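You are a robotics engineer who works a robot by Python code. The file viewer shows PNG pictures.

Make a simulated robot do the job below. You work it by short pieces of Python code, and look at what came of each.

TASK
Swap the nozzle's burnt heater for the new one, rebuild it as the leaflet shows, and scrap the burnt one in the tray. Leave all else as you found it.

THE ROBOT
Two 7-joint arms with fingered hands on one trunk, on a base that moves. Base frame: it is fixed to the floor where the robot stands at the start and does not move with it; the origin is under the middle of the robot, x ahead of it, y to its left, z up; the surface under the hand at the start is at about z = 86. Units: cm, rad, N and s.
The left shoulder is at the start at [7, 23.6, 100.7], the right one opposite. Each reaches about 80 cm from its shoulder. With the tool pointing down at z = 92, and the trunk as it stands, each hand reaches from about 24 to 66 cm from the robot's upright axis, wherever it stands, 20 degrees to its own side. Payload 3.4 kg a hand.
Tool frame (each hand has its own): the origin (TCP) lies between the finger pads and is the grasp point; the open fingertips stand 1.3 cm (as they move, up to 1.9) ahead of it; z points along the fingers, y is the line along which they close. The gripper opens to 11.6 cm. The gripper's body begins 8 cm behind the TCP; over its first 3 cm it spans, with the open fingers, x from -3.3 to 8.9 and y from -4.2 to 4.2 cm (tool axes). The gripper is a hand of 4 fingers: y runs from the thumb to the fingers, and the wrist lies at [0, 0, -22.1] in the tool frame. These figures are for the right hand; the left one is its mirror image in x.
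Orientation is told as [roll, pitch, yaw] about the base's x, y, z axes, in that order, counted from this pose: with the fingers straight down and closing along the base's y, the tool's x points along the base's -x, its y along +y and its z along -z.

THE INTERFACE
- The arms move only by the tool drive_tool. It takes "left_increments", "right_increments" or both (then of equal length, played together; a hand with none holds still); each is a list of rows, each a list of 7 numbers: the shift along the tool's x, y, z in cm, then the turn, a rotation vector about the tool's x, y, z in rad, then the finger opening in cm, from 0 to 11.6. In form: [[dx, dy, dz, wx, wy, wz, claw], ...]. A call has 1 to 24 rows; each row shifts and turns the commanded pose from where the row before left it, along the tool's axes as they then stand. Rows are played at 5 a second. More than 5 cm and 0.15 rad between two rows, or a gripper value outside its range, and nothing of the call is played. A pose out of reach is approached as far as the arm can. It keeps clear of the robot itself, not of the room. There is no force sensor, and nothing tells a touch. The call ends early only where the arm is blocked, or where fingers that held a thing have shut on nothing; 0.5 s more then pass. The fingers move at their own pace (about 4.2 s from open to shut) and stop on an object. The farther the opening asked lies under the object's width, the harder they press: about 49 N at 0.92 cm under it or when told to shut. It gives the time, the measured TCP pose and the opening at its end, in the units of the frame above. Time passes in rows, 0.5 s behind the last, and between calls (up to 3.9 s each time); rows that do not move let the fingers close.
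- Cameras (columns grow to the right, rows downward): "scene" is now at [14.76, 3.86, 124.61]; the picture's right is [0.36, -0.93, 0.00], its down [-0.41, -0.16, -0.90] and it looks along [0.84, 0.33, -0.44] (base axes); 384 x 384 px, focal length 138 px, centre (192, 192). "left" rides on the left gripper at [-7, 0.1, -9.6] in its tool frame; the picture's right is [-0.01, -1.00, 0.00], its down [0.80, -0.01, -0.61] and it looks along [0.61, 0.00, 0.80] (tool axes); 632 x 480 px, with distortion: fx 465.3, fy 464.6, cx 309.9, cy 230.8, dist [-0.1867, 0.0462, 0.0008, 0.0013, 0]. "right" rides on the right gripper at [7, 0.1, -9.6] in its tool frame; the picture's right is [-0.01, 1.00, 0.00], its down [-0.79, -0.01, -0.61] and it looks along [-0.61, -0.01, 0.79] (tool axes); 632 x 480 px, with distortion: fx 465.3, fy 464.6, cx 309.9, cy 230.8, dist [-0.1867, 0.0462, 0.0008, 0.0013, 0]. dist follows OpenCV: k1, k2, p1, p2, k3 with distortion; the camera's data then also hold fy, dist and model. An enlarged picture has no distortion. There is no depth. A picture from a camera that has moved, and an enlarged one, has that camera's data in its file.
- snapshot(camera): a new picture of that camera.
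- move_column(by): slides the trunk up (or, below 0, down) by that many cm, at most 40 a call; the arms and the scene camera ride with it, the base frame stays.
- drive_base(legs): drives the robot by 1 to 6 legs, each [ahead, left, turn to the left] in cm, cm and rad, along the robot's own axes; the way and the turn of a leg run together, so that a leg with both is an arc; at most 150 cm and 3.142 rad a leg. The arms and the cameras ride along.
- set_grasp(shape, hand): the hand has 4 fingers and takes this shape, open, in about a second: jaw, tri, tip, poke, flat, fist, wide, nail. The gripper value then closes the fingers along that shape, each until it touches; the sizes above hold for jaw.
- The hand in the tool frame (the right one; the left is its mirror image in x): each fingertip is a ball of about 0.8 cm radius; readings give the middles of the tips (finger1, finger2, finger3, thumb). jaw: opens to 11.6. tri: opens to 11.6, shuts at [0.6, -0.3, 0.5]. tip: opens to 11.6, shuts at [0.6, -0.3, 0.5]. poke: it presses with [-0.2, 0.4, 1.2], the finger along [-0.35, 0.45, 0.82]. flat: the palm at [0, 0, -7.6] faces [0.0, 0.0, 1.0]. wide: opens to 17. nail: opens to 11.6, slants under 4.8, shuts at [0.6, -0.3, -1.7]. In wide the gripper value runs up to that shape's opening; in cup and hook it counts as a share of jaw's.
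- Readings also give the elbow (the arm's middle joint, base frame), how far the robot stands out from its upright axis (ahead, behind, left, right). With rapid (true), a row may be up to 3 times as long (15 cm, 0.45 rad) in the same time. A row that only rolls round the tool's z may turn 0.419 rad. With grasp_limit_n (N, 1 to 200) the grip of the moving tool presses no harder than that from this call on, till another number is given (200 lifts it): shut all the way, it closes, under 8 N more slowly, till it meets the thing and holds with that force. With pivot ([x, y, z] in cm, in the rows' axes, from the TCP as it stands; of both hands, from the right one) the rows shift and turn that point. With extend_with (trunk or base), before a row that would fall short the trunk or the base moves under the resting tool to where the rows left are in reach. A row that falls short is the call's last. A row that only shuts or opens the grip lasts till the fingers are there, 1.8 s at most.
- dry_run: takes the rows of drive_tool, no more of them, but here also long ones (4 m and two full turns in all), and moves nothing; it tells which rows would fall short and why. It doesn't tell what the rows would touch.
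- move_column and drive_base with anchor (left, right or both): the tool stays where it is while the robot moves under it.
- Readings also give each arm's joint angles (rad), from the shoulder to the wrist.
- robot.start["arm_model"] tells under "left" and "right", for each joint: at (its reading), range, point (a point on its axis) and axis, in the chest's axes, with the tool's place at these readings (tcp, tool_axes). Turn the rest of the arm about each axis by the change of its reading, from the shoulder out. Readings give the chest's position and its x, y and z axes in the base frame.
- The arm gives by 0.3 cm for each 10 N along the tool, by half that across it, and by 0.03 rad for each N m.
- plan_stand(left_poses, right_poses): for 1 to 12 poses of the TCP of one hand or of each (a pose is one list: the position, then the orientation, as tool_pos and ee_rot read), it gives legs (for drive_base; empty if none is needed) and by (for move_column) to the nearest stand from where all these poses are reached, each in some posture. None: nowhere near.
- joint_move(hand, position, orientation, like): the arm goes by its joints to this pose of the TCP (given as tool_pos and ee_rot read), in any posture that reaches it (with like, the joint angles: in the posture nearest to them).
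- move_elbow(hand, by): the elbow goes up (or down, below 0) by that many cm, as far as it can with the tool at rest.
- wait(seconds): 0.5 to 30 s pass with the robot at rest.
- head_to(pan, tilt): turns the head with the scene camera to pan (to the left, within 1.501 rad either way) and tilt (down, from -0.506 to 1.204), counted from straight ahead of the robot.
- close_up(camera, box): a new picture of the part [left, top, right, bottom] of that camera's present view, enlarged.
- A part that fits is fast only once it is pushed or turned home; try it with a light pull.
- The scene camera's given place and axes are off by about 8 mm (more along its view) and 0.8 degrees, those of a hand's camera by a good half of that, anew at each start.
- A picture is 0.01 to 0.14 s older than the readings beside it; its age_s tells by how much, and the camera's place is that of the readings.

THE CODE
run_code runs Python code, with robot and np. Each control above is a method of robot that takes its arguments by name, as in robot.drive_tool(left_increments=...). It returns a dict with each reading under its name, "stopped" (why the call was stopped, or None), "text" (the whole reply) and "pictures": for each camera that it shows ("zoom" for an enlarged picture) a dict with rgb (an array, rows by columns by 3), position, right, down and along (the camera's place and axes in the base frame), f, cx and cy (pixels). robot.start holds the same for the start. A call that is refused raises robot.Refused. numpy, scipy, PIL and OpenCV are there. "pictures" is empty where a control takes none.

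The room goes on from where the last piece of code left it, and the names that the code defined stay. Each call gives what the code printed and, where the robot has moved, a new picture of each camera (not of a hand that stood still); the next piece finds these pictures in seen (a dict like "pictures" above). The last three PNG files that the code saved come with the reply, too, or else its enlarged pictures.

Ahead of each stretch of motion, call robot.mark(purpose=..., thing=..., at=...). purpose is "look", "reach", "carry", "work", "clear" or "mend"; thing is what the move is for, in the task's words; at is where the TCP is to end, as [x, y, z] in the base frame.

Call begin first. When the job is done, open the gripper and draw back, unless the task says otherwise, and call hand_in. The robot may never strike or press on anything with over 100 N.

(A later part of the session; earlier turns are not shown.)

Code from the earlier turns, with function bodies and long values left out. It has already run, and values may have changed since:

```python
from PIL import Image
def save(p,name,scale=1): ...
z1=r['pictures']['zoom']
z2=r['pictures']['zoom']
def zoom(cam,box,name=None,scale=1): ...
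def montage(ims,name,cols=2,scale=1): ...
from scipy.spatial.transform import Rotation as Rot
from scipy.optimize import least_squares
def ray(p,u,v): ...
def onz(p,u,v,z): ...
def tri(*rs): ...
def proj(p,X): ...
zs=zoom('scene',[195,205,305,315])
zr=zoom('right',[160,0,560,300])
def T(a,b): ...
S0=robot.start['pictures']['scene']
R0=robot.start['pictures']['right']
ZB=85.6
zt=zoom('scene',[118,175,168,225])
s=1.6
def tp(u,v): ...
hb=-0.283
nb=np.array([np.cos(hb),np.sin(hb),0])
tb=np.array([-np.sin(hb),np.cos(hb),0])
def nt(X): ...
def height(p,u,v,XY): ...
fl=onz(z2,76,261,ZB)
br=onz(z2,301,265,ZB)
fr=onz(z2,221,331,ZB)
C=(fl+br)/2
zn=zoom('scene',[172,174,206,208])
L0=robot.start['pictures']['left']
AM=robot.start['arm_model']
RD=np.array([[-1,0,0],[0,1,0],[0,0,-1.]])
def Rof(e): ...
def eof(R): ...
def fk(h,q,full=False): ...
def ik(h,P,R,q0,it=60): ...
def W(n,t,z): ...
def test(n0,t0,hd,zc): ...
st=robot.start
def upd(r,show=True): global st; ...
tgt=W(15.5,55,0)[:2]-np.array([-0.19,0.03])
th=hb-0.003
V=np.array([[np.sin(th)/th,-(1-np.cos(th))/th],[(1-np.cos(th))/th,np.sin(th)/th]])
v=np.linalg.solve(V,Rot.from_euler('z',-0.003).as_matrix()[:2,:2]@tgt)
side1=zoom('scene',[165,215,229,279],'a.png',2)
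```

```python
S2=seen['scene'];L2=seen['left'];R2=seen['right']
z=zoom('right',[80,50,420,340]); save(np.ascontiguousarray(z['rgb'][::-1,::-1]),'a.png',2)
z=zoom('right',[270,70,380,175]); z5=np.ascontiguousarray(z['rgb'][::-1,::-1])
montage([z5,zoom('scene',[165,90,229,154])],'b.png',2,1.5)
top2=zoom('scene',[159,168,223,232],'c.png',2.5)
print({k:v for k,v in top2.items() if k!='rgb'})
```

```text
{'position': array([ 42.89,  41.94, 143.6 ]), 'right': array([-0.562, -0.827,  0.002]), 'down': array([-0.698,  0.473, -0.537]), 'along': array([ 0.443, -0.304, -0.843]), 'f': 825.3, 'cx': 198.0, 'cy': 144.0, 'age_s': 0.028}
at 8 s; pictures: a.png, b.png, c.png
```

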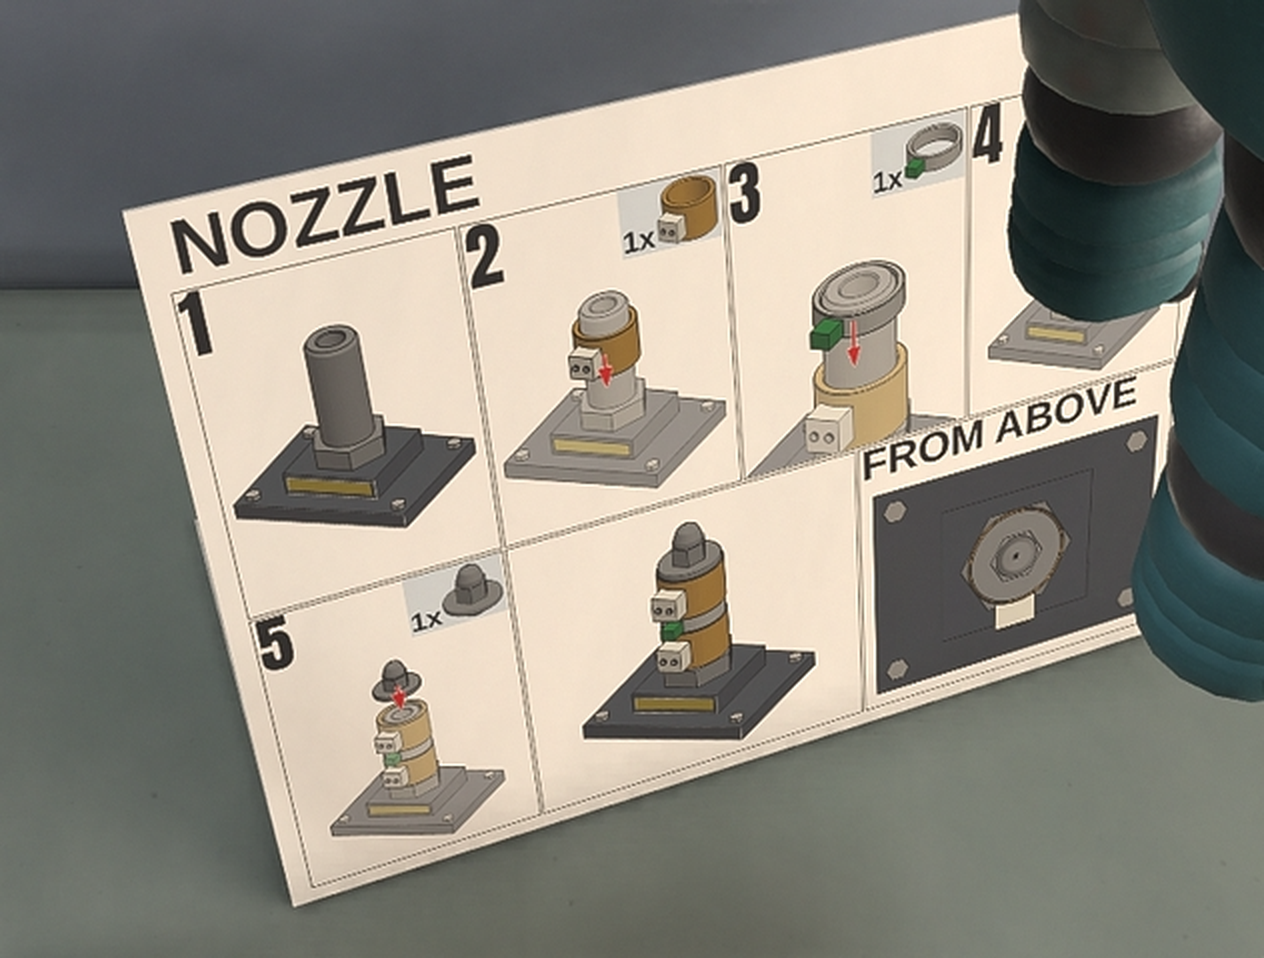

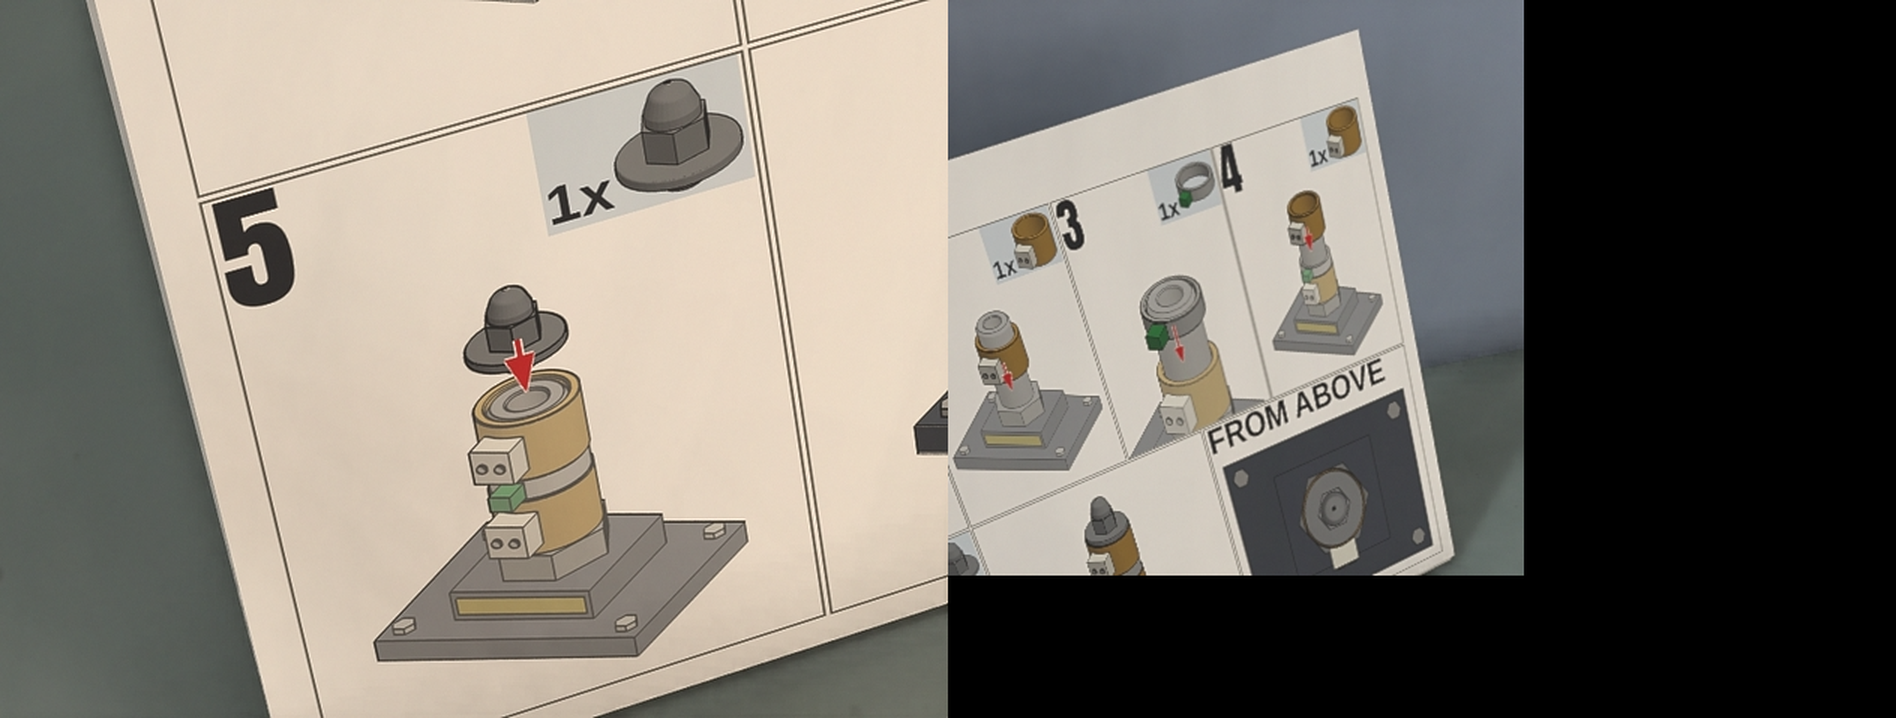

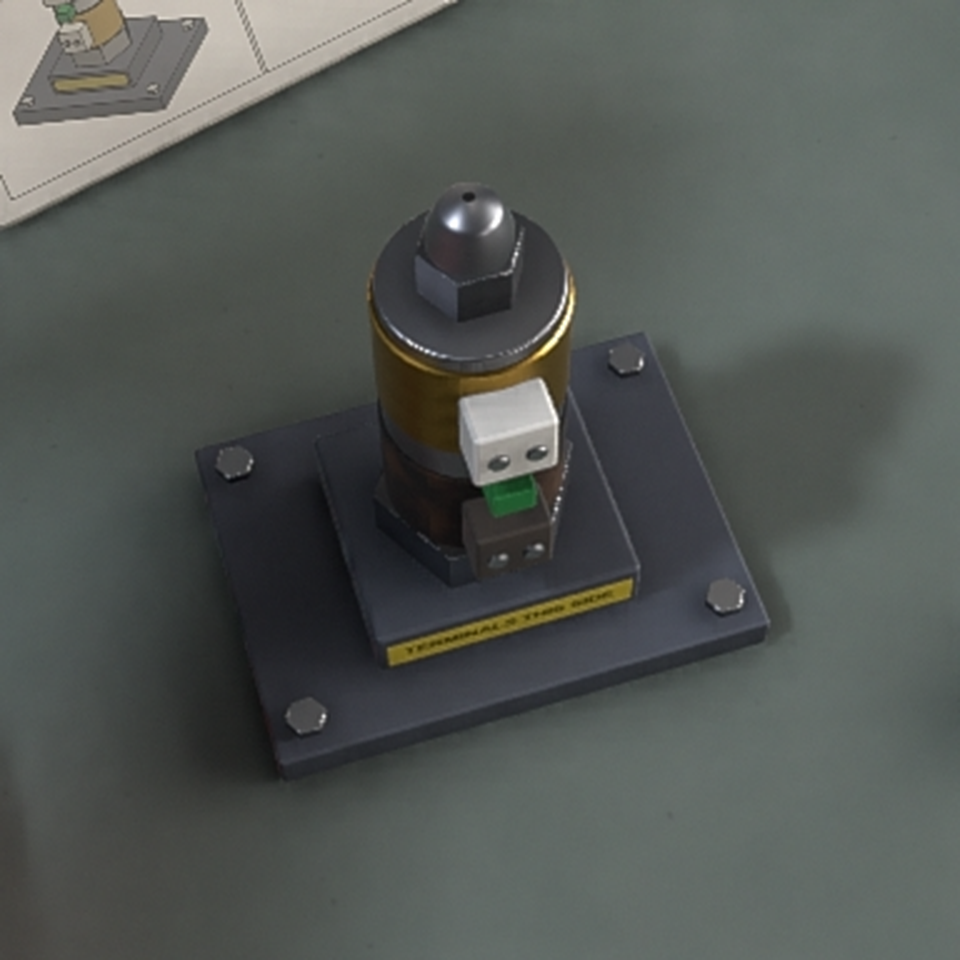

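```python
obs=dict(FL=[(z2,92,243),(side1,132/2,360/2),(top2,306/2.5,715/2.5)],FR=[(z2,217,301),(side1,348/2,504/2),(top2,726/2.5,595/2.5)],BR=[(z2,284,250),(side1,465/2,376/2),(top2,626/2.5,358/2.5)],apex=[(z2,185,55),(side1,293/2,85/2),(top2,469/2.5,197/2.5)])
for k,v in obs.items(): print(k,tri(*[ray(*o) for o in v]))
print([onz(top2,u/2.5,v/2.5,102.3) for u,v in [(415,257),(457,286),(512,272),(524,229)]])
robot.mark(purpose='reach',thing='nozzle tip',at=[67.9,26.0,102])
upd(robot.set_grasp(shape='tri',hand='left'))
```

```text
FL (array([65.107, 33.244, 87.362]), [0.19519859859475497, 0.3488272478665908, 0.2892191717147201])
FR (array([61.278, 20.839, 87.53 ]), [0.1698910820667452, 0.3345691819993056, 0.2656753644984048])
BR (array([69.899, 18.241, 87.346]), [0.16132225533248806, 0.30939138004014716, 0.22828664630868126])
apex (array([ 67.508,  25.784, 103.99 ]), [0.14079247493553732, 0.35173748456788423, 0.3442488915611312])
[array([ 68.174,  27.008, 102.3  ]), array([ 66.878,  26.634, 102.3  ]), array([ 66.47 ,  25.293, 102.3  ]), array([ 67.372,  24.314, 102.3  ])]
time: 9.2
left_tool_pos: [84.19, 71.29, 129.06]
left_ee_rot: [-0.001, 0.002, -0.297]
left_grip_width: 11.58
left_shape: tri
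left_fingertips: [[-1.88, 6.52, 0.47], [1.89, 6.66, 0.41], [1.84, -6.61, 0.52], [-1.95, -6.61, 0.52]]
left_joint angles: [2.543, 1.035, -2.04, 1.447, 1.995, -2.012, 1.963]
left_elbow: [61.42, 86.51, 137.31]
right_tool_pos: [75.62, 30.57, 137.11]
right_ee_rot: [-0.003, 0.0, -0.297]
right_grip_width: 11.6
right_shape: jaw
right_fingertips: [[1.97, 6.55, 0.49], [-1.88, 6.58, 0.48], [-1.86, -6.57, 0.49], [1.92, -6.62, 0.54]]
right_joint angles: [2.423, -0.047, -1.96, 0.651, 2.421, -2.011, -0.848]
right_elbow: [50.49, 21.15, 144.51]
trunk travel left (down, up): [-75.4, 18.6]
robot x, y, heading: [31.08, 47.44, -0.295]
stands out: [53.0, 26.3, 52.8, 29.4]
chest position: [31.76, 47.67, 124.75]
chest axes: [[0.9562, -0.2925, -0.0026], [0.2925, 0.9563, -0.0014], [0.0029, 0.0006, 1.0]]
head pan, tilt: [-0.3, 1.002]
at 9 s; pictures: scene
```

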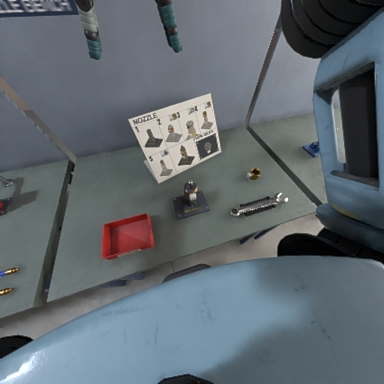

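```python
from scipy.interpolate import PchipInterpolator
def pose(h): return np.array(st[h+'_tool_pos'],float),Rof(st[h+'_ee_rot'])
CMD={h:pose(h) for h in('left','right')}
GR={'left':11.6,'right':11.6}
def sync(h): CMD[h]=pose(h)
def yawof(R): return eof(R)[2]
def ease(n,a=0.25):
    t=(np.arange(n)+0.5)/n; v=np.minimum(1,np.minimum(t,1-t)/a+0.15) if a>0 else np.ones(n)
    return np.cumsum(v)/v.sum()
def rounded(pts,rad):
    pts=[np.array(p,float) for p in pts];out=[pts[0]]
    for i in range(1,len(pts)-1):
        a,b,c=pts[i-1:i+2];r=rad[i-1] if np.ndim(rad) else rad
        l1=np.linalg.norm((b-a)[:3]);l2=np.linalg.norm((c-b)[:3])
        p=b+(a-b)*min(r/max(l1,1e-9),0.5 if i>1 else 1);q=b+(c-b)*min(r/max(l2,1e-9),0.5 if i<len(pts)-2 else 1)
        for u in np.linspace(0,1,12): out.append((1-u)**2*p+2*u*(1-u)*b+u*u*q)
    out.append(pts[-1]);return np.array(out)
def path(h,wps,n=None,rad=4,vmax=3.5,wmax=0.14,a=0.25,off=(0,0,0)):
    """wps: [x,y,z,dyaw from start,grip] of the tool point off; ends upright"""
    P0,R0_=CMD[h];e0=eof(R0_);off=np.array(off,float)
    pts=rounded([np.r_[P0+R0_@off,0,GR[h]]]+[np.array(w,float) for w in wps],rad)
    d=np.diff(pts,axis=0);c=np.maximum(np.linalg.norm(d[:,:3],axis=1)/vmax,np.abs(d[:,3])/wmax)+1e-9
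    s=np.r_[0,np.cumsum(c)]
    if n is None:
        n=max(2,int(np.ceil(s[-1])))
        while np.diff(np.r_[0,ease(n,a)]).max()*s[-1]>1.0: n+=1
    out=[]
    for u in ease(n,a):
        w=np.array([np.interp(u*s[-1],s,pts[:,k]) for k in range(5)])
        R=Rof([e0[0]*(1-u),e0[1]*(1-u),e0[2]+w[3]])
        out.append((w[:3]-R@off,R,w[4]))
    return out
def rows(h,ps):
    P,R=CMD[h];out=[]
    for p,r,g in ps:
        out.append([float(x) for x in np.r_[R.T@(p-P),Rot.from_matrix(R.T@r).as_rotvec(),np.clip(g,0,11.6)]]);P,R=p,r
    return out
LOG=[]
def brief(h):
    P,R=pose(h);print(h,'t',st['time'],'pos',P,'rot',st[h+'_ee_rot'],'w',st[h+'_grip_width'],'| dev',P-CMD[h][0],Rot.from_matrix(R@CMD[h][1].T).as_rotvec(),'\n   tips',st[h+'_fingertips'],'q',st[h+'_joint angles'])
def go(left=None,right=None,dry=False,**kw):
    D={h:list(p) for h,p in(('left',left),('right',right)) if p is not None}
    n=max(len(p) for p in D.values())
    for h in D: D[h]+=[D[h][-1]]*(n-len(D[h]))
    assert n<=24,n
    args={h+'_increments':rows(h,p) for h,p in D.items()}
    if dry:
        for k,v in args.items(): v=np.array(v);print(k,len(v),'max step',np.linalg.norm(v[:,:3],axis=1).max(),np.linalg.norm(v[:,3:6],axis=1).max())
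        r=robot.dry_run(**args);print(r['text']);return r
    r=upd(robot.drive_tool(**args,**kw),False);LOG.append(r)
    for h,p in D.items():
        CMD[h]=p[-1][:2];GR[h]=p[-1][2];brief(h)
    ex=[l for l in r['text'].split('\n') if not l.startswith(('time','left_','right_','trunk','robot x','stands','chest','head'))]
    if ex: print('MSG',ex)
    return r
N=np.array([67.5,25.8,0]);print(nt(N))
pl=path('left',[[*W(50,52,117),-3.3,7.5]],n=24,a=0.08)
pr=path('right',[[*W(45,24,112),0.86,11.6]],n=18)
go(pl,pr,dry=True);
```

```text
[57.611 43.622  0.   ]
left_increments 24 max step 1.9023489852486548 0.1454813781273976
right_increments 24 max step 2.790203715259895 0.05828348704479202
every row is in reach
left fingertips at the last pose, as now bent (base frame): [[57.7, 30.9, 116.6], [61.1, 29.2, 116.6], [66.9, 41.0, 116.6], [63.5, 42.7, 116.6]]
right fingertips at the last pose, as now bent (base frame): [[44.7, 15.0, 111.4], [47.9, 17.0, 111.5], [55.0, 5.9, 111.4], [51.7, 3.9, 111.4]]
at 9 s; pictures: scene
```

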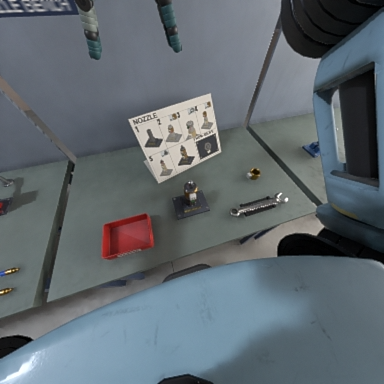

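```python
robot.mark(purpose='reach',thing='nozzle tip',at=[67.5,25.8,102])
r1=go(pl,pr);print(r1['text'])
```

```text
left t 15.2 pos [ 62.36  36.07 117.21] rot [-0.003, -0.002, 2.684] w 7.66 | dev [-0.171  0.1    0.21 ] [ 0.004  0.    -0.002] 
   tips [[-1.95, 4.47, 0.47], [1.9, 4.53, 0.51], [1.89, -4.53, 0.5], [-1.88, -4.51, 0.48]] q [2.061, 0.284, -1.543, 1.868, 2.068, -1.59, -0.138]
right t 15.2 pos [ 49.92  10.32 112.04] rot [0.002, -0.002, 0.566] w 11.6 | dev [ 0.008 -0.16   0.04 ] [ 0.003 -0.001  0.003] 
   tips [[1.97, 6.55, 0.49], [-1.88, 6.58, 0.48], [-1.86, -6.57, 0.49], [1.92, -6.62, 0.54]] q [2.496, 1.637, -2.068, 2.484, 1.885, -1.866, -1.524]
MSG ["left joints allow a turn about the tool's z of: [2.967, -3.665]", "right joints allow a turn about the tool's z of: [4.538, -1.396]"]
time: 15.2
left_tool_pos: [62.36, 36.07, 117.21]
left_ee_rot: [-0.003, -0.002, 2.684]
left_grip_width: 7.66
left_shape: tri
left_fingertips: [[-1.95, 4.47, 0.47], [1.9, 4.53, 0.51], [1.89, -4.53, 0.5], [-1.88, -4.51, 0.48]]
left_joint angles: [2.061, 0.284, -1.543, 1.868, 2.068, -1.59, -0.138]
left_elbow: [69.2, 65.65, 137.62]
right_tool_pos: [49.92, 10.32, 112.04]
right_ee_rot: [0.002, -0.002, 0.566]
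right_grip_width: 11.6
right_shape: jaw
right_fingertips: [[1.97, 6.55, 0.49], [-1.88, 6.58, 0.48], [-1.86, -6.57, 0.49], [1.92, -6.62, 0.54]]
right_joint angles: [2.496, 1.637, -2.068, 2.484, 1.885, -1.866, -1.524]
right_elbow: [24.61, -4.0, 124.62]
left joints allow a turn about the tool's z of: [2.967, -3.665]
right joints allow a turn about the tool's z of: [4.538, -1.396]
trunk travel left (down, up): [-75.4, 18.6]
robot x, y, heading: [31.08, 47.44, -0.295]
stands out: [39.3, 26.3, 33.3, 57.8]
chest position: [31.76, 47.26, 124.74]
chest axes: [[0.9562, -0.2925, -0.0019], [0.2925, 0.9563, 0.0012], [0.0015, -0.0017, 1.0]]
head pan, tilt: [-0.3, 1.002]
at 15 s; pictures: scene, right, left
```

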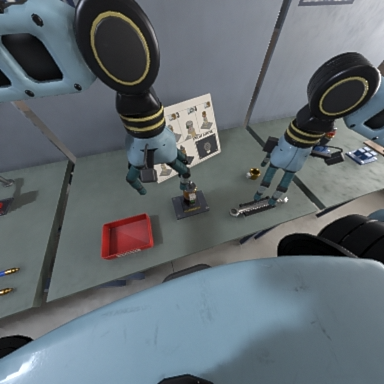

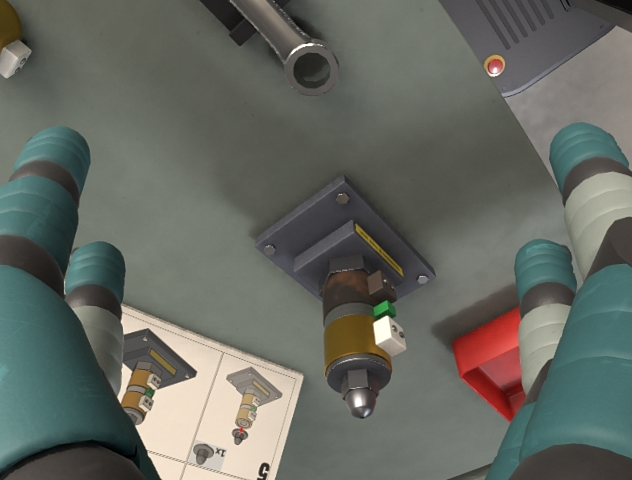

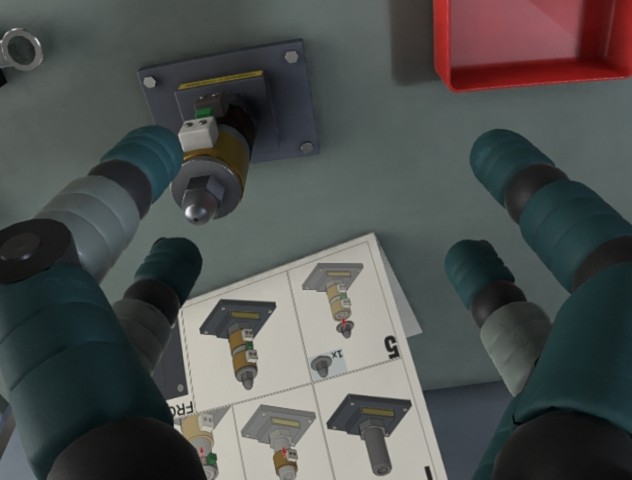

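```python
def zoomh(h,box,name=None,scale=2):
    z=zoom(h,box,name,scale); z['cam']=h
    if h!='scene': z['tool']=pose(h)
    return z
S3=seen['scene'];L3=seen['left'];R3=seen['right']
zl3=zoomh('left',[100,30,364,230],'a.png'); zr3=zoomh('right',[175,170,517,430],'b.png')
zs3=zoomh('scene',[159,168,223,232],'c.png',2.5)
```

```text
at 15 s; pictures: a.png, b.png, c.png
```

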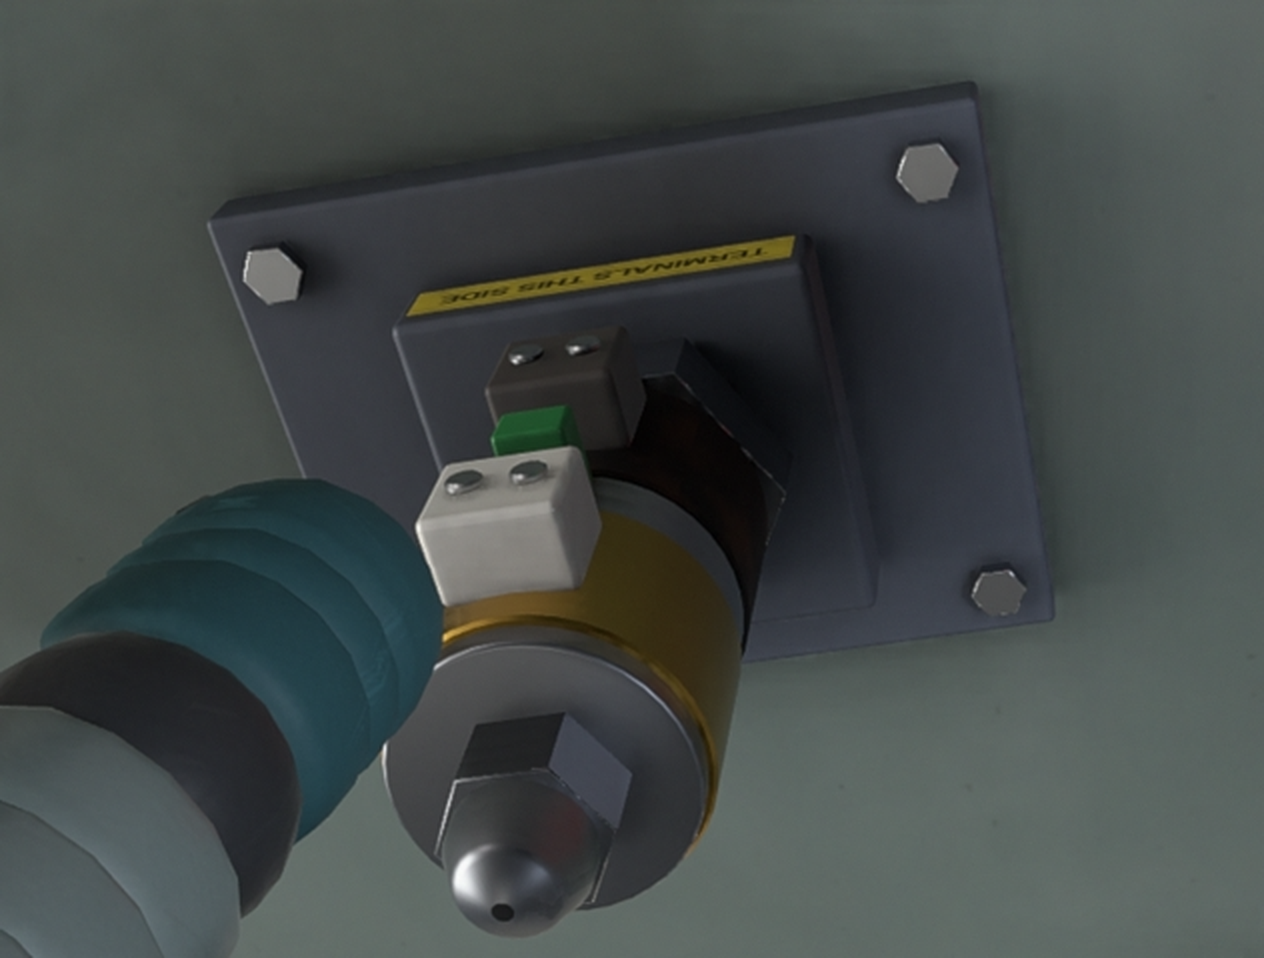

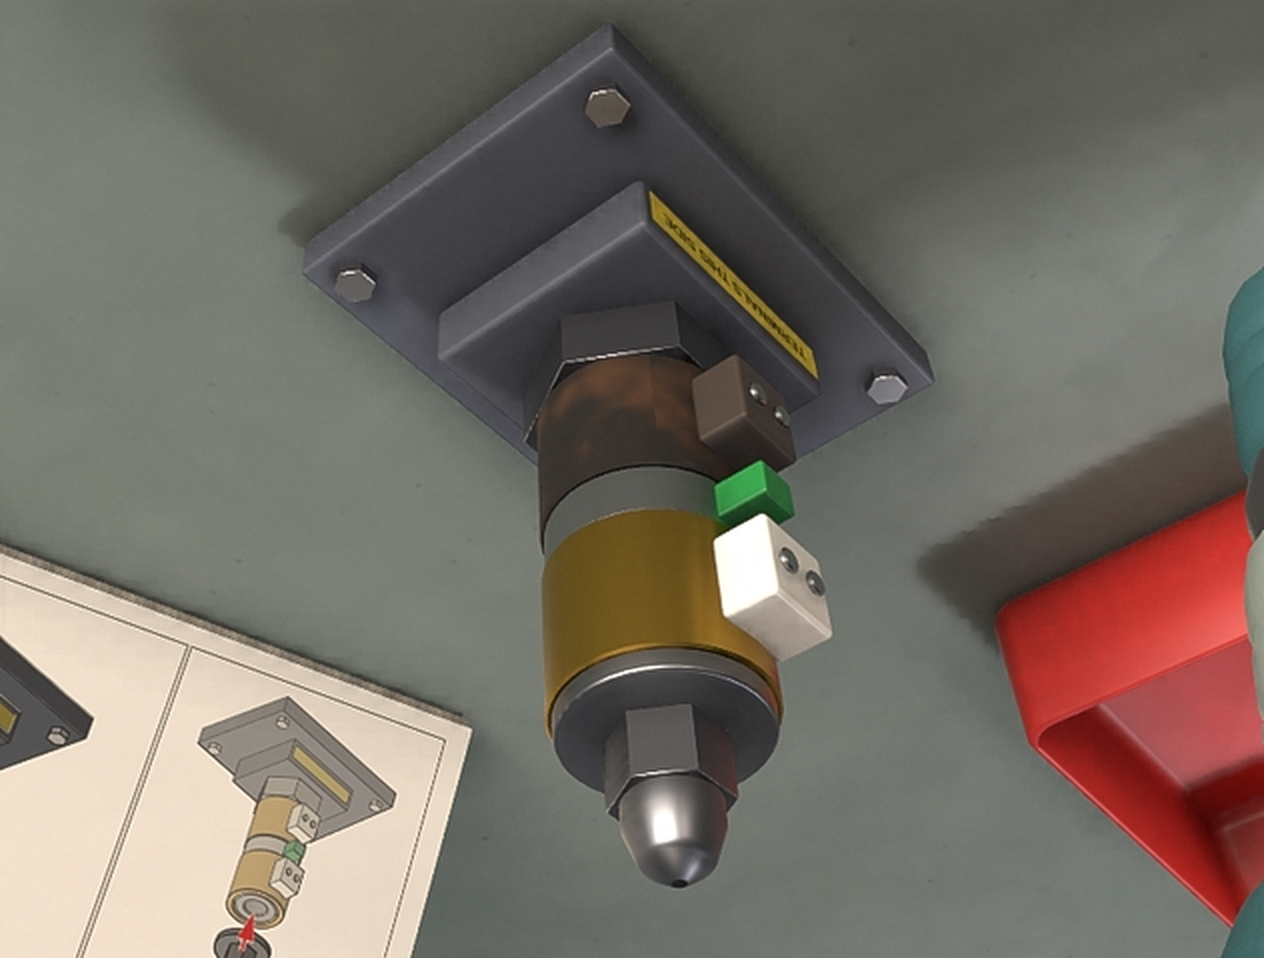

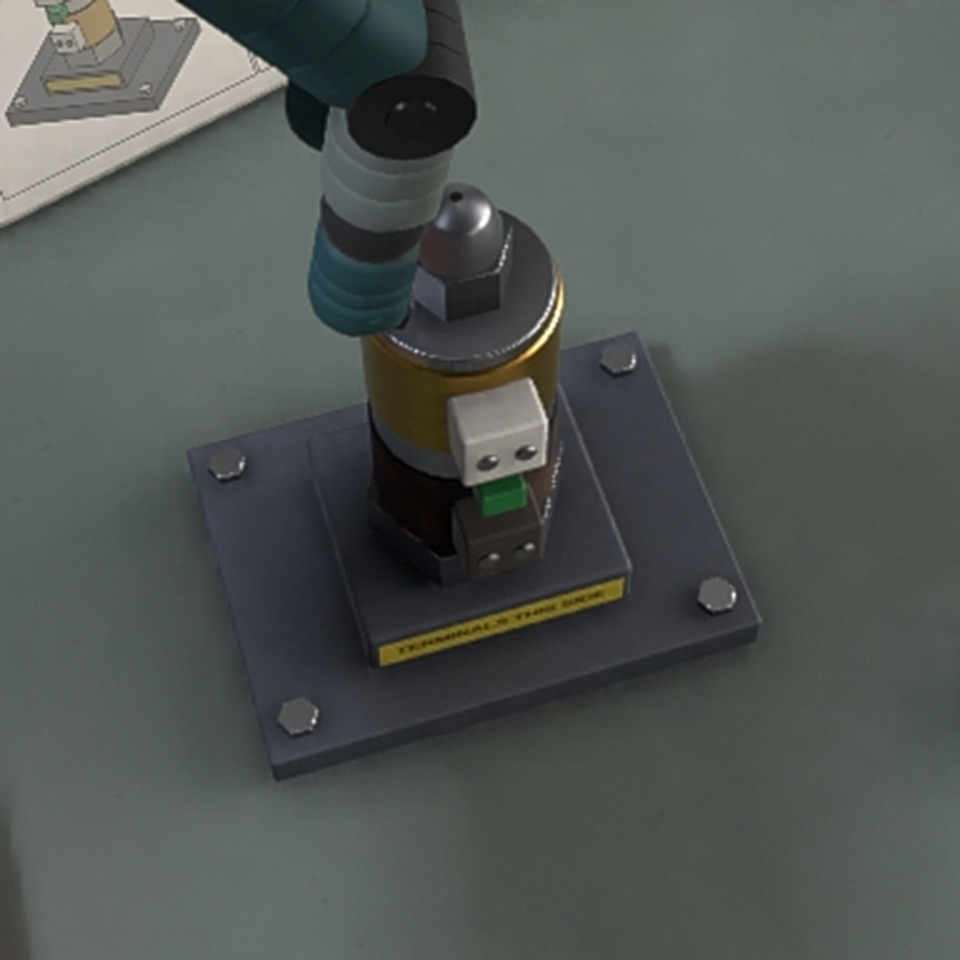

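```python
for p in (z2,side1,top2,zs): p['cam']='scene'
zr['cam']='right'
VIEWS=[(z2,1,dict(FL=(92,243),FR=(217,301),BR=(284,250),apex=(185,55))),
(side1,2,dict(FL=(132,360),FR=(348,504),BR=(465,376),apex=(293,85))),
(top2,2.5,dict(FL=(306,715),FR=(726,595),BR=(626,358),BL=(234,462),apex=(469,197))),
(zs3,2.5,dict(FL=(298,716),FR=(717,594),BR=(618,357),BL=(227,463),apex=(457,197))),
(zl3,2,dict(FL=(927,173),FR=(272,276),BL=(998,593),apex=(503,912),t210=(455,780),t150=(549,767),t90=(615,828),b210=(475,725),b150=(566,713),b90=(631,774))),
(zr3,2,dict(FR=(607,108),BR=(354,286),FL=(886,389),apex=(680,883),t270=(629,773),t210=(696,771),t150=(738,797),t330=(606,799),b270=(626,708),b210=(692,705),b150=(731,731)))]
CAL={c:np.zeros(6) for c in('scene','left','right')}
def corr(p,e=None,cam=None):
    if e is None: e=CAL[cam or p['cam']]
    A=np.array([p['right'],p['down'],p['along']],float).T
    B=A@Rot.from_rotvec(e[3:]).as_matrix();q=dict(p)
    q['position']=np.array(p['position'])+A@e[:3];q['right'],q['down'],q['along']=B.T;return q
def mpt(m,k):
    cx,cy,yw,zb,a,b,za,zt_,zf,Rh,hy=m
    if k in('FL','FR','BL','BR'): l=[-a if k[0]=='F' else a,b if k[1]=='L' else -b,zb]
    elif k=='apex': l=[0,0,za]
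    else: an=np.radians(float(k[1:]))+hy;l=[Rh*np.cos(an),Rh*np.sin(an),zt_ if k[0]=='t' else zf]
    return np.array([cx,cy,0])+Rot.from_euler('z',yw).apply(l)
M=np.array([67.5,25.8,hb,87.4,4.5,6.5,104,102.2,100.5,1.386,0])
EXTRA=[]
def BA():
    global M
    cams=list(CAL)
    def f(x,rep=False):
        m=x[:11];E={c:x[11+6*i:17+6*i] for i,c in enumerate(cams)};res=[]
        for c in cams: res+=list(E[c]/(np.array([.5,.5,.8,.009,.009,.009])*(1 if c=='scene' else .55)))
        for j,(p,s,o) in enumerate(VIEWS):
            nz=x[29+6*j:35+6*j];res+=list(nz/np.array([.03,.03,.03,.0015,.0015,.0015]))
            q=corr(p,E[p['cam']]+nz);rr=[]
            for k,uv in o.items(): rr+=list((proj(q,mpt(m,k))[0]-np.array(uv)/s)/0.7)
            res+=rr
            if rep: print(j,p['cam'],'rms px',round(0.7*np.sqrt(np.mean(np.square(rr))),2),nz)
        for g in EXTRA: res+=list(g(m,E))
        return np.array(res)
    x0=np.r_[M,np.zeros(18+6*len(VIEWS))];s=least_squares(f,x0);f(s.x,True)
    sd=np.sqrt(np.diag(np.linalg.inv(s.jac.T@s.jac)));M=s.x[:11]
    print('M',M,'\nsd',sd[:11])
    for i,c in enumerate(cams): CAL[c]=s.x[11+6*i:17+6*i];print(c,CAL[c],sd[11+6*i:17+6*i])
BA()
```

```text
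0 scene rms px 0.28 [ 0.004 -0.002  0.002  0.001  0.001 -0.   ]
1 scene rms px 0.2 [ 0.003 -0.     0.001  0.     0.    -0.   ]
2 scene rms px 0.18 [-0.004  0.003 -0.    -0.    -0.001  0.   ]
3 scene rms px 0.24 [-0.004  0.002 -0.002 -0.    -0.     0.001]
4 left rms px 0.42 [-0.004 -0.001 -0.003 -0.     0.     0.   ]
5 right rms px 1.3 [ 0.001 -0.003  0.001 -0.    -0.    -0.   ]
M [ 67.498  25.499  -0.298  87.898   4.392   6.38  104.091 102.292 100.792
   1.364  -0.013] 
sd [0.102 0.149 0.003 0.267 0.027 0.037 0.221 0.223 0.227 0.012 0.007]
scene [0.246 0.646 0.722 0.011 0.001 0.004] [0.198 0.22  0.314 0.003 0.003 0.003]
left [-0.348 -0.093 -0.736 -0.     0.005  0.003] [0.168 0.171 0.223 0.003 0.003 0.003]
right [ 0.047 -0.21   0.158 -0.001 -0.004 -0.002] [0.152 0.179 0.245 0.003 0.003 0.003]
at 15 s; pictures: none, as the robot has not moved
```

```python
OL=np.array([-1.9,0,0])
def wrap(a): return (a+np.pi)%(2*np.pi)-np.pi
y0=M[2]+M[10]+np.pi/6
dy=y0-yawof(CMD['left'][1]);print(y0,dy)
pl=path('left',[[M[0],M[1],113,dy*0.75,5.5],[M[0],M[1],106.5,dy,5.0]],n=20,a=0.12,off=OL,rad=6)
r=go(pl)
zl4=zoomh('left',[140,20,500,293],'a.png'); zr4=zoomh('right',[200,252,500,480],'b.png')
zs4=zoomh('scene',[159,158,223,222],'c.png',2.5)
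```

```text
0.2134081872879866 -2.4727771198916004
left t 19.8 pos [ 65.36  24.95 106.53] rot [0.003, -0.002, 0.212] w 4.87 | dev [-0.281 -0.147  0.03 ] [ 0.003 -0.001 -0.001] 
   tips [[-1.93, 3.16, 0.56], [1.89, 3.27, 0.48], [1.96, -3.15, 0.52], [-1.9, -3.22, 0.43]] q [1.702, -0.08, -1.569, 1.417, 1.7, -1.585, -2.705]
MSG ["left joints allow a turn about the tool's z of: [0.175, -5.934]"]
at 20 s; pictures: scene, left, a.png, b.png, c.png
```

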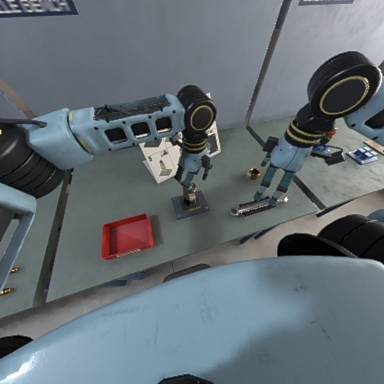

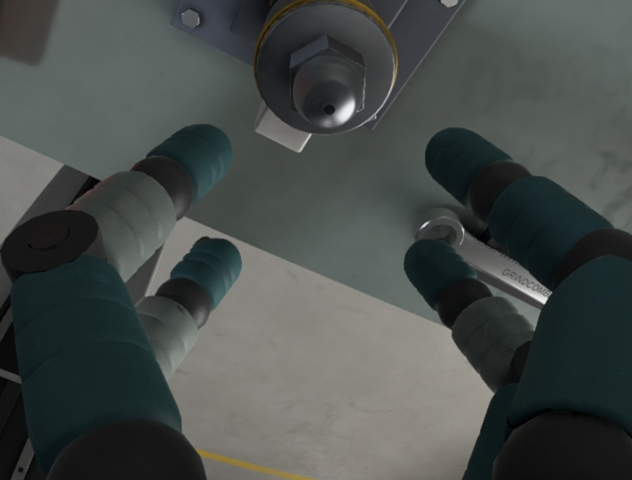

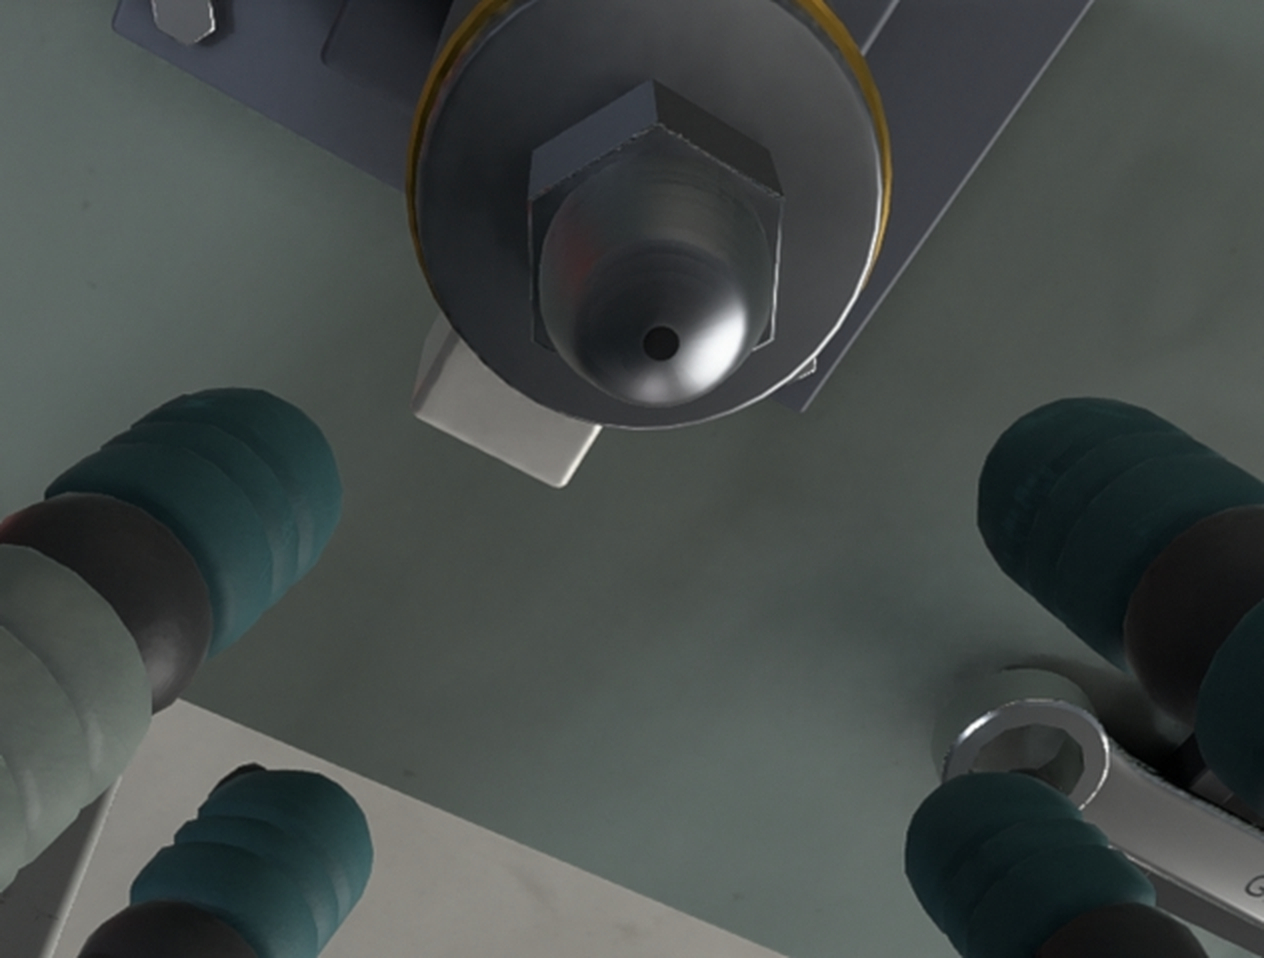

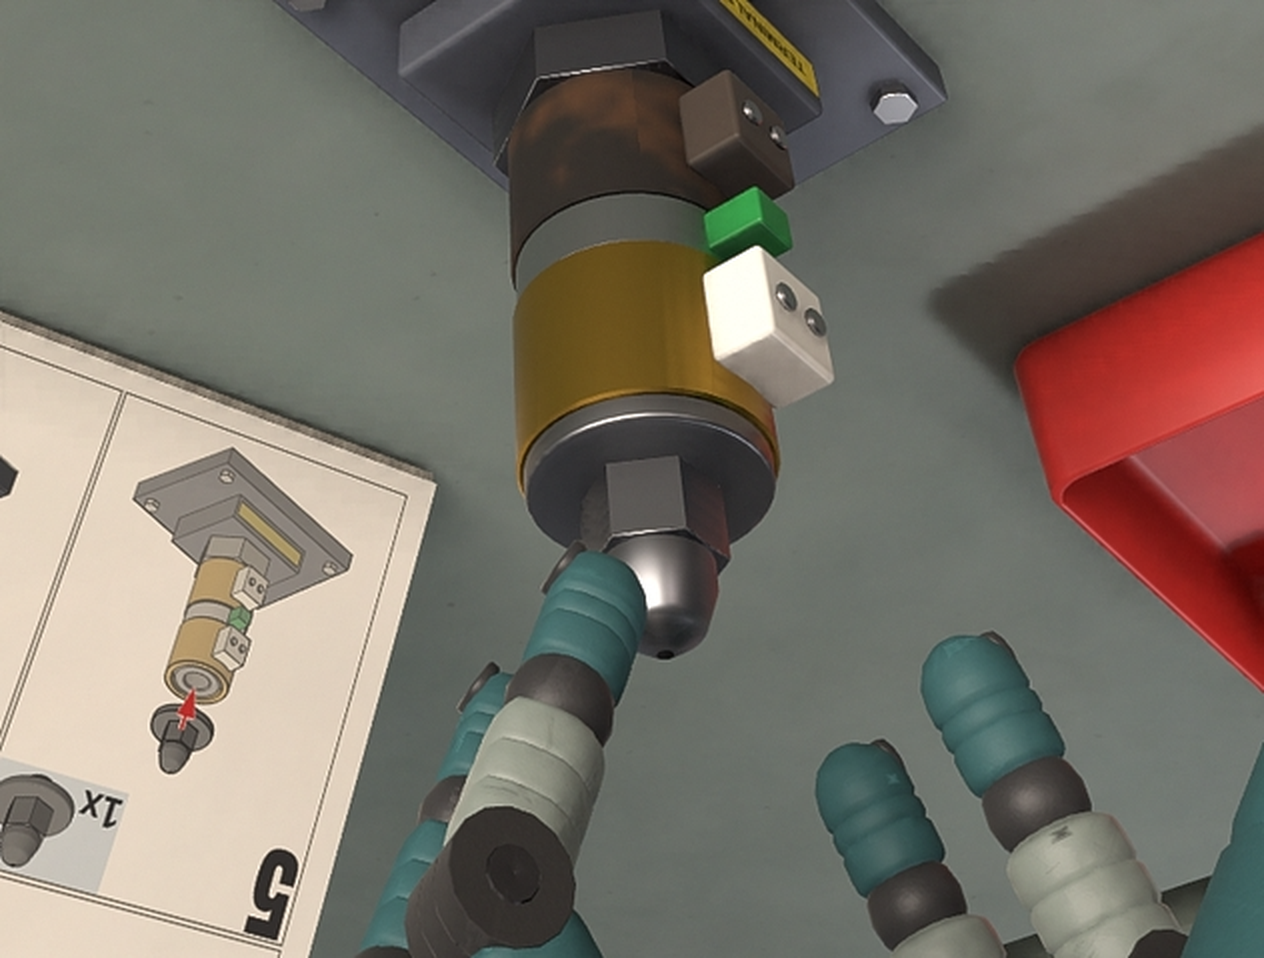

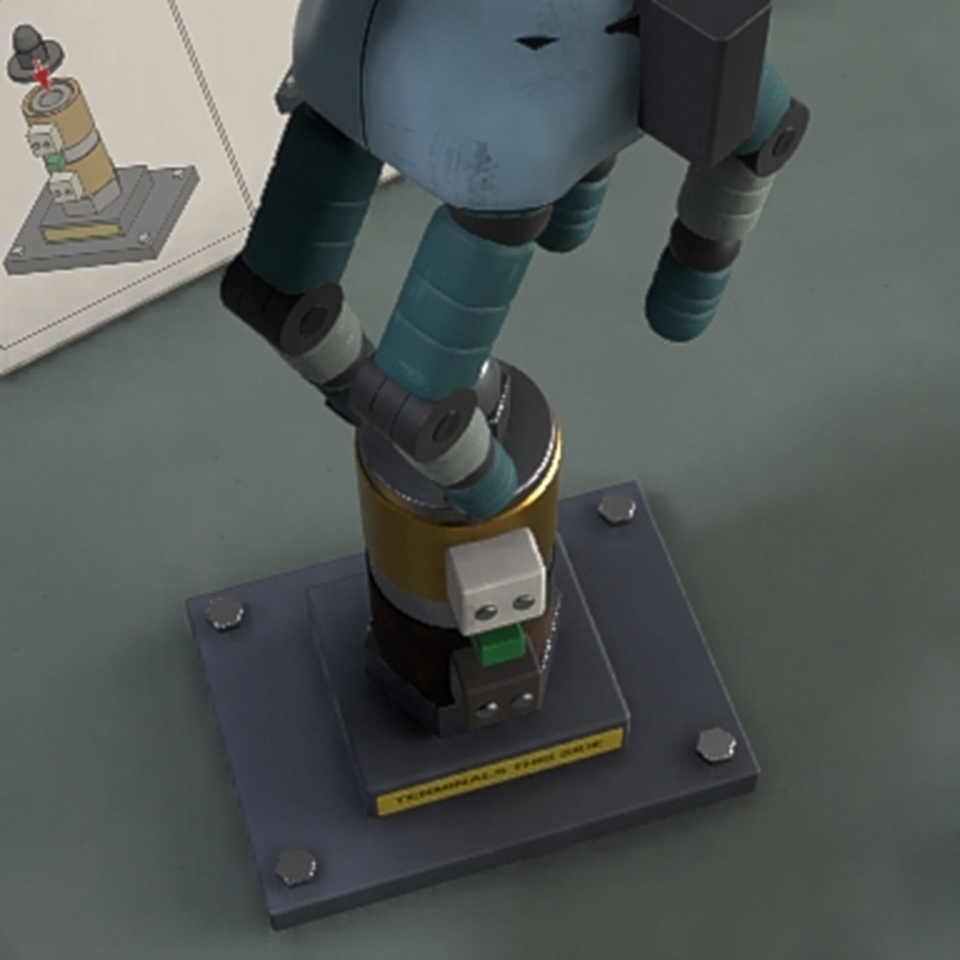

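```python
from PIL import ImageDraw
def tipsW(h): P,R=pose(h);return P+np.array(st[h+'_fingertips'])@R.T
def overlay(p,curves=(),balls=(),name='a.png',scale=2,raw=False,gamma=1.0):
    q=p if raw else corr(p)
    rgb=(255*(p['rgb']/255.)**gamma).astype(np.uint8)
    im=Image.fromarray(rgb);im=im.resize((int(im.width*scale),int(im.height*scale)),Image.LANCZOS);d=ImageDraw.Draw(im)
    curves=list(curves)
    for c,r in balls:
        v=c-q['position'];D=np.linalg.norm(v);v/=D;a=np.cross(v,[1,.2,.1]);a/=np.linalg.norm(a);b=np.cross(v,a);t=np.linspace(0,2*np.pi,40)[:,None]
        curves.append(c-v*r*r/D+r*np.sqrt(1-r*r/D/D)*(a*np.cos(t)+b*np.sin(t)))
    cols=['red','yellow','cyan','magenta','lime','orange','white']
    for i,c in enumerate(curves):
        for u,v in proj(q,c)*scale: d.ellipse([u-1.2,v-1.2,u+1.2,v+1.2],fill=cols[i%7])
    im.save(name);return np.array(im)
def circ(c,r,n=60,R=np.eye(3)):
    t=np.linspace(0,2*np.pi,n,endpoint=False);return np.array(c)+r*np.stack([np.cos(t),np.sin(t),0*t],1)@R.T
P,R=pose('left');print('cam in tool',R.T@(zl4['position']-P), zr4['position'],zr3['position'])
VIEWS.append((zl4,2,dict(apex=(661,343),t30=(659,124),t90=(529,201),t330=(783,197),t150=(535,343),t270=(773,339),b30=(653,79),b90=(532,152),b330=(770,149))))
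VIEWS.append((zr4,2,dict(apex=(666,654),FL=(895,107),t270=(610,536),t210=(687,531),b270=(607,463),b210=(680,457),b150=(724,486))))
del VIEWS[5][2]['t330']
BA()
TL4=tipsW('left')
overlay(zl4,[circ([M[0],M[1],M[8]],2.45)],[(t,.8) for t in TL4],'a.png',gamma=0.6)
overlay(zr4,[circ([M[0],M[1],M[8]],2.45)],[(t,.8) for t in TL4],'b.png');
```

```text
cam in tool [-7.033  0.156 -9.716] [ 44.09   6.59 121.56] [ 44.11   6.59 121.56]
0 scene rms px 0.29 [ 0.006 -0.001  0.002  0.     0.001 -0.   ]
1 scene rms px 0.24 [ 0.004  0.003  0.001 -0.     0.001 -0.   ]
2 scene rms px 0.18 [-0.004  0.    -0.     0.    -0.001  0.   ]
3 scene rms px 0.24 [-0.004 -0.    -0.002  0.    -0.001  0.001]
4 left rms px 0.46 [-0.003 -0.001 -0.006  0.     0.001  0.   ]
5 right rms px 0.71 [-0.     0.004 -0.005 -0.    -0.    -0.   ]
6 left rms px 0.54 [-0.003  0.001  0.003 -0.    -0.     0.   ]
7 right rms px 0.73 [-0.    -0.005  0.006  0.    -0.    -0.   ]
M [ 67.513  25.376  -0.298  88.039   4.383   6.365 104.194 102.471 100.919
   1.377   0.004] 
sd [0.044 0.045 0.003 0.206 0.023 0.031 0.179 0.179 0.181 0.011 0.004]
scene [0.331 0.522 0.783 0.011 0.001 0.004] [0.146 0.175 0.282 0.003 0.003 0.003]
left [-0.501  0.034 -0.749 -0.001  0.006  0.003] [0.062 0.115 0.189 0.002 0.003 0.003]
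right [-0.022 -0.145  0.153 -0.    -0.005 -0.   ] [0.116 0.164 0.208 0.003 0.002 0.003]
at 20 s; pictures: a.png, b.png
```

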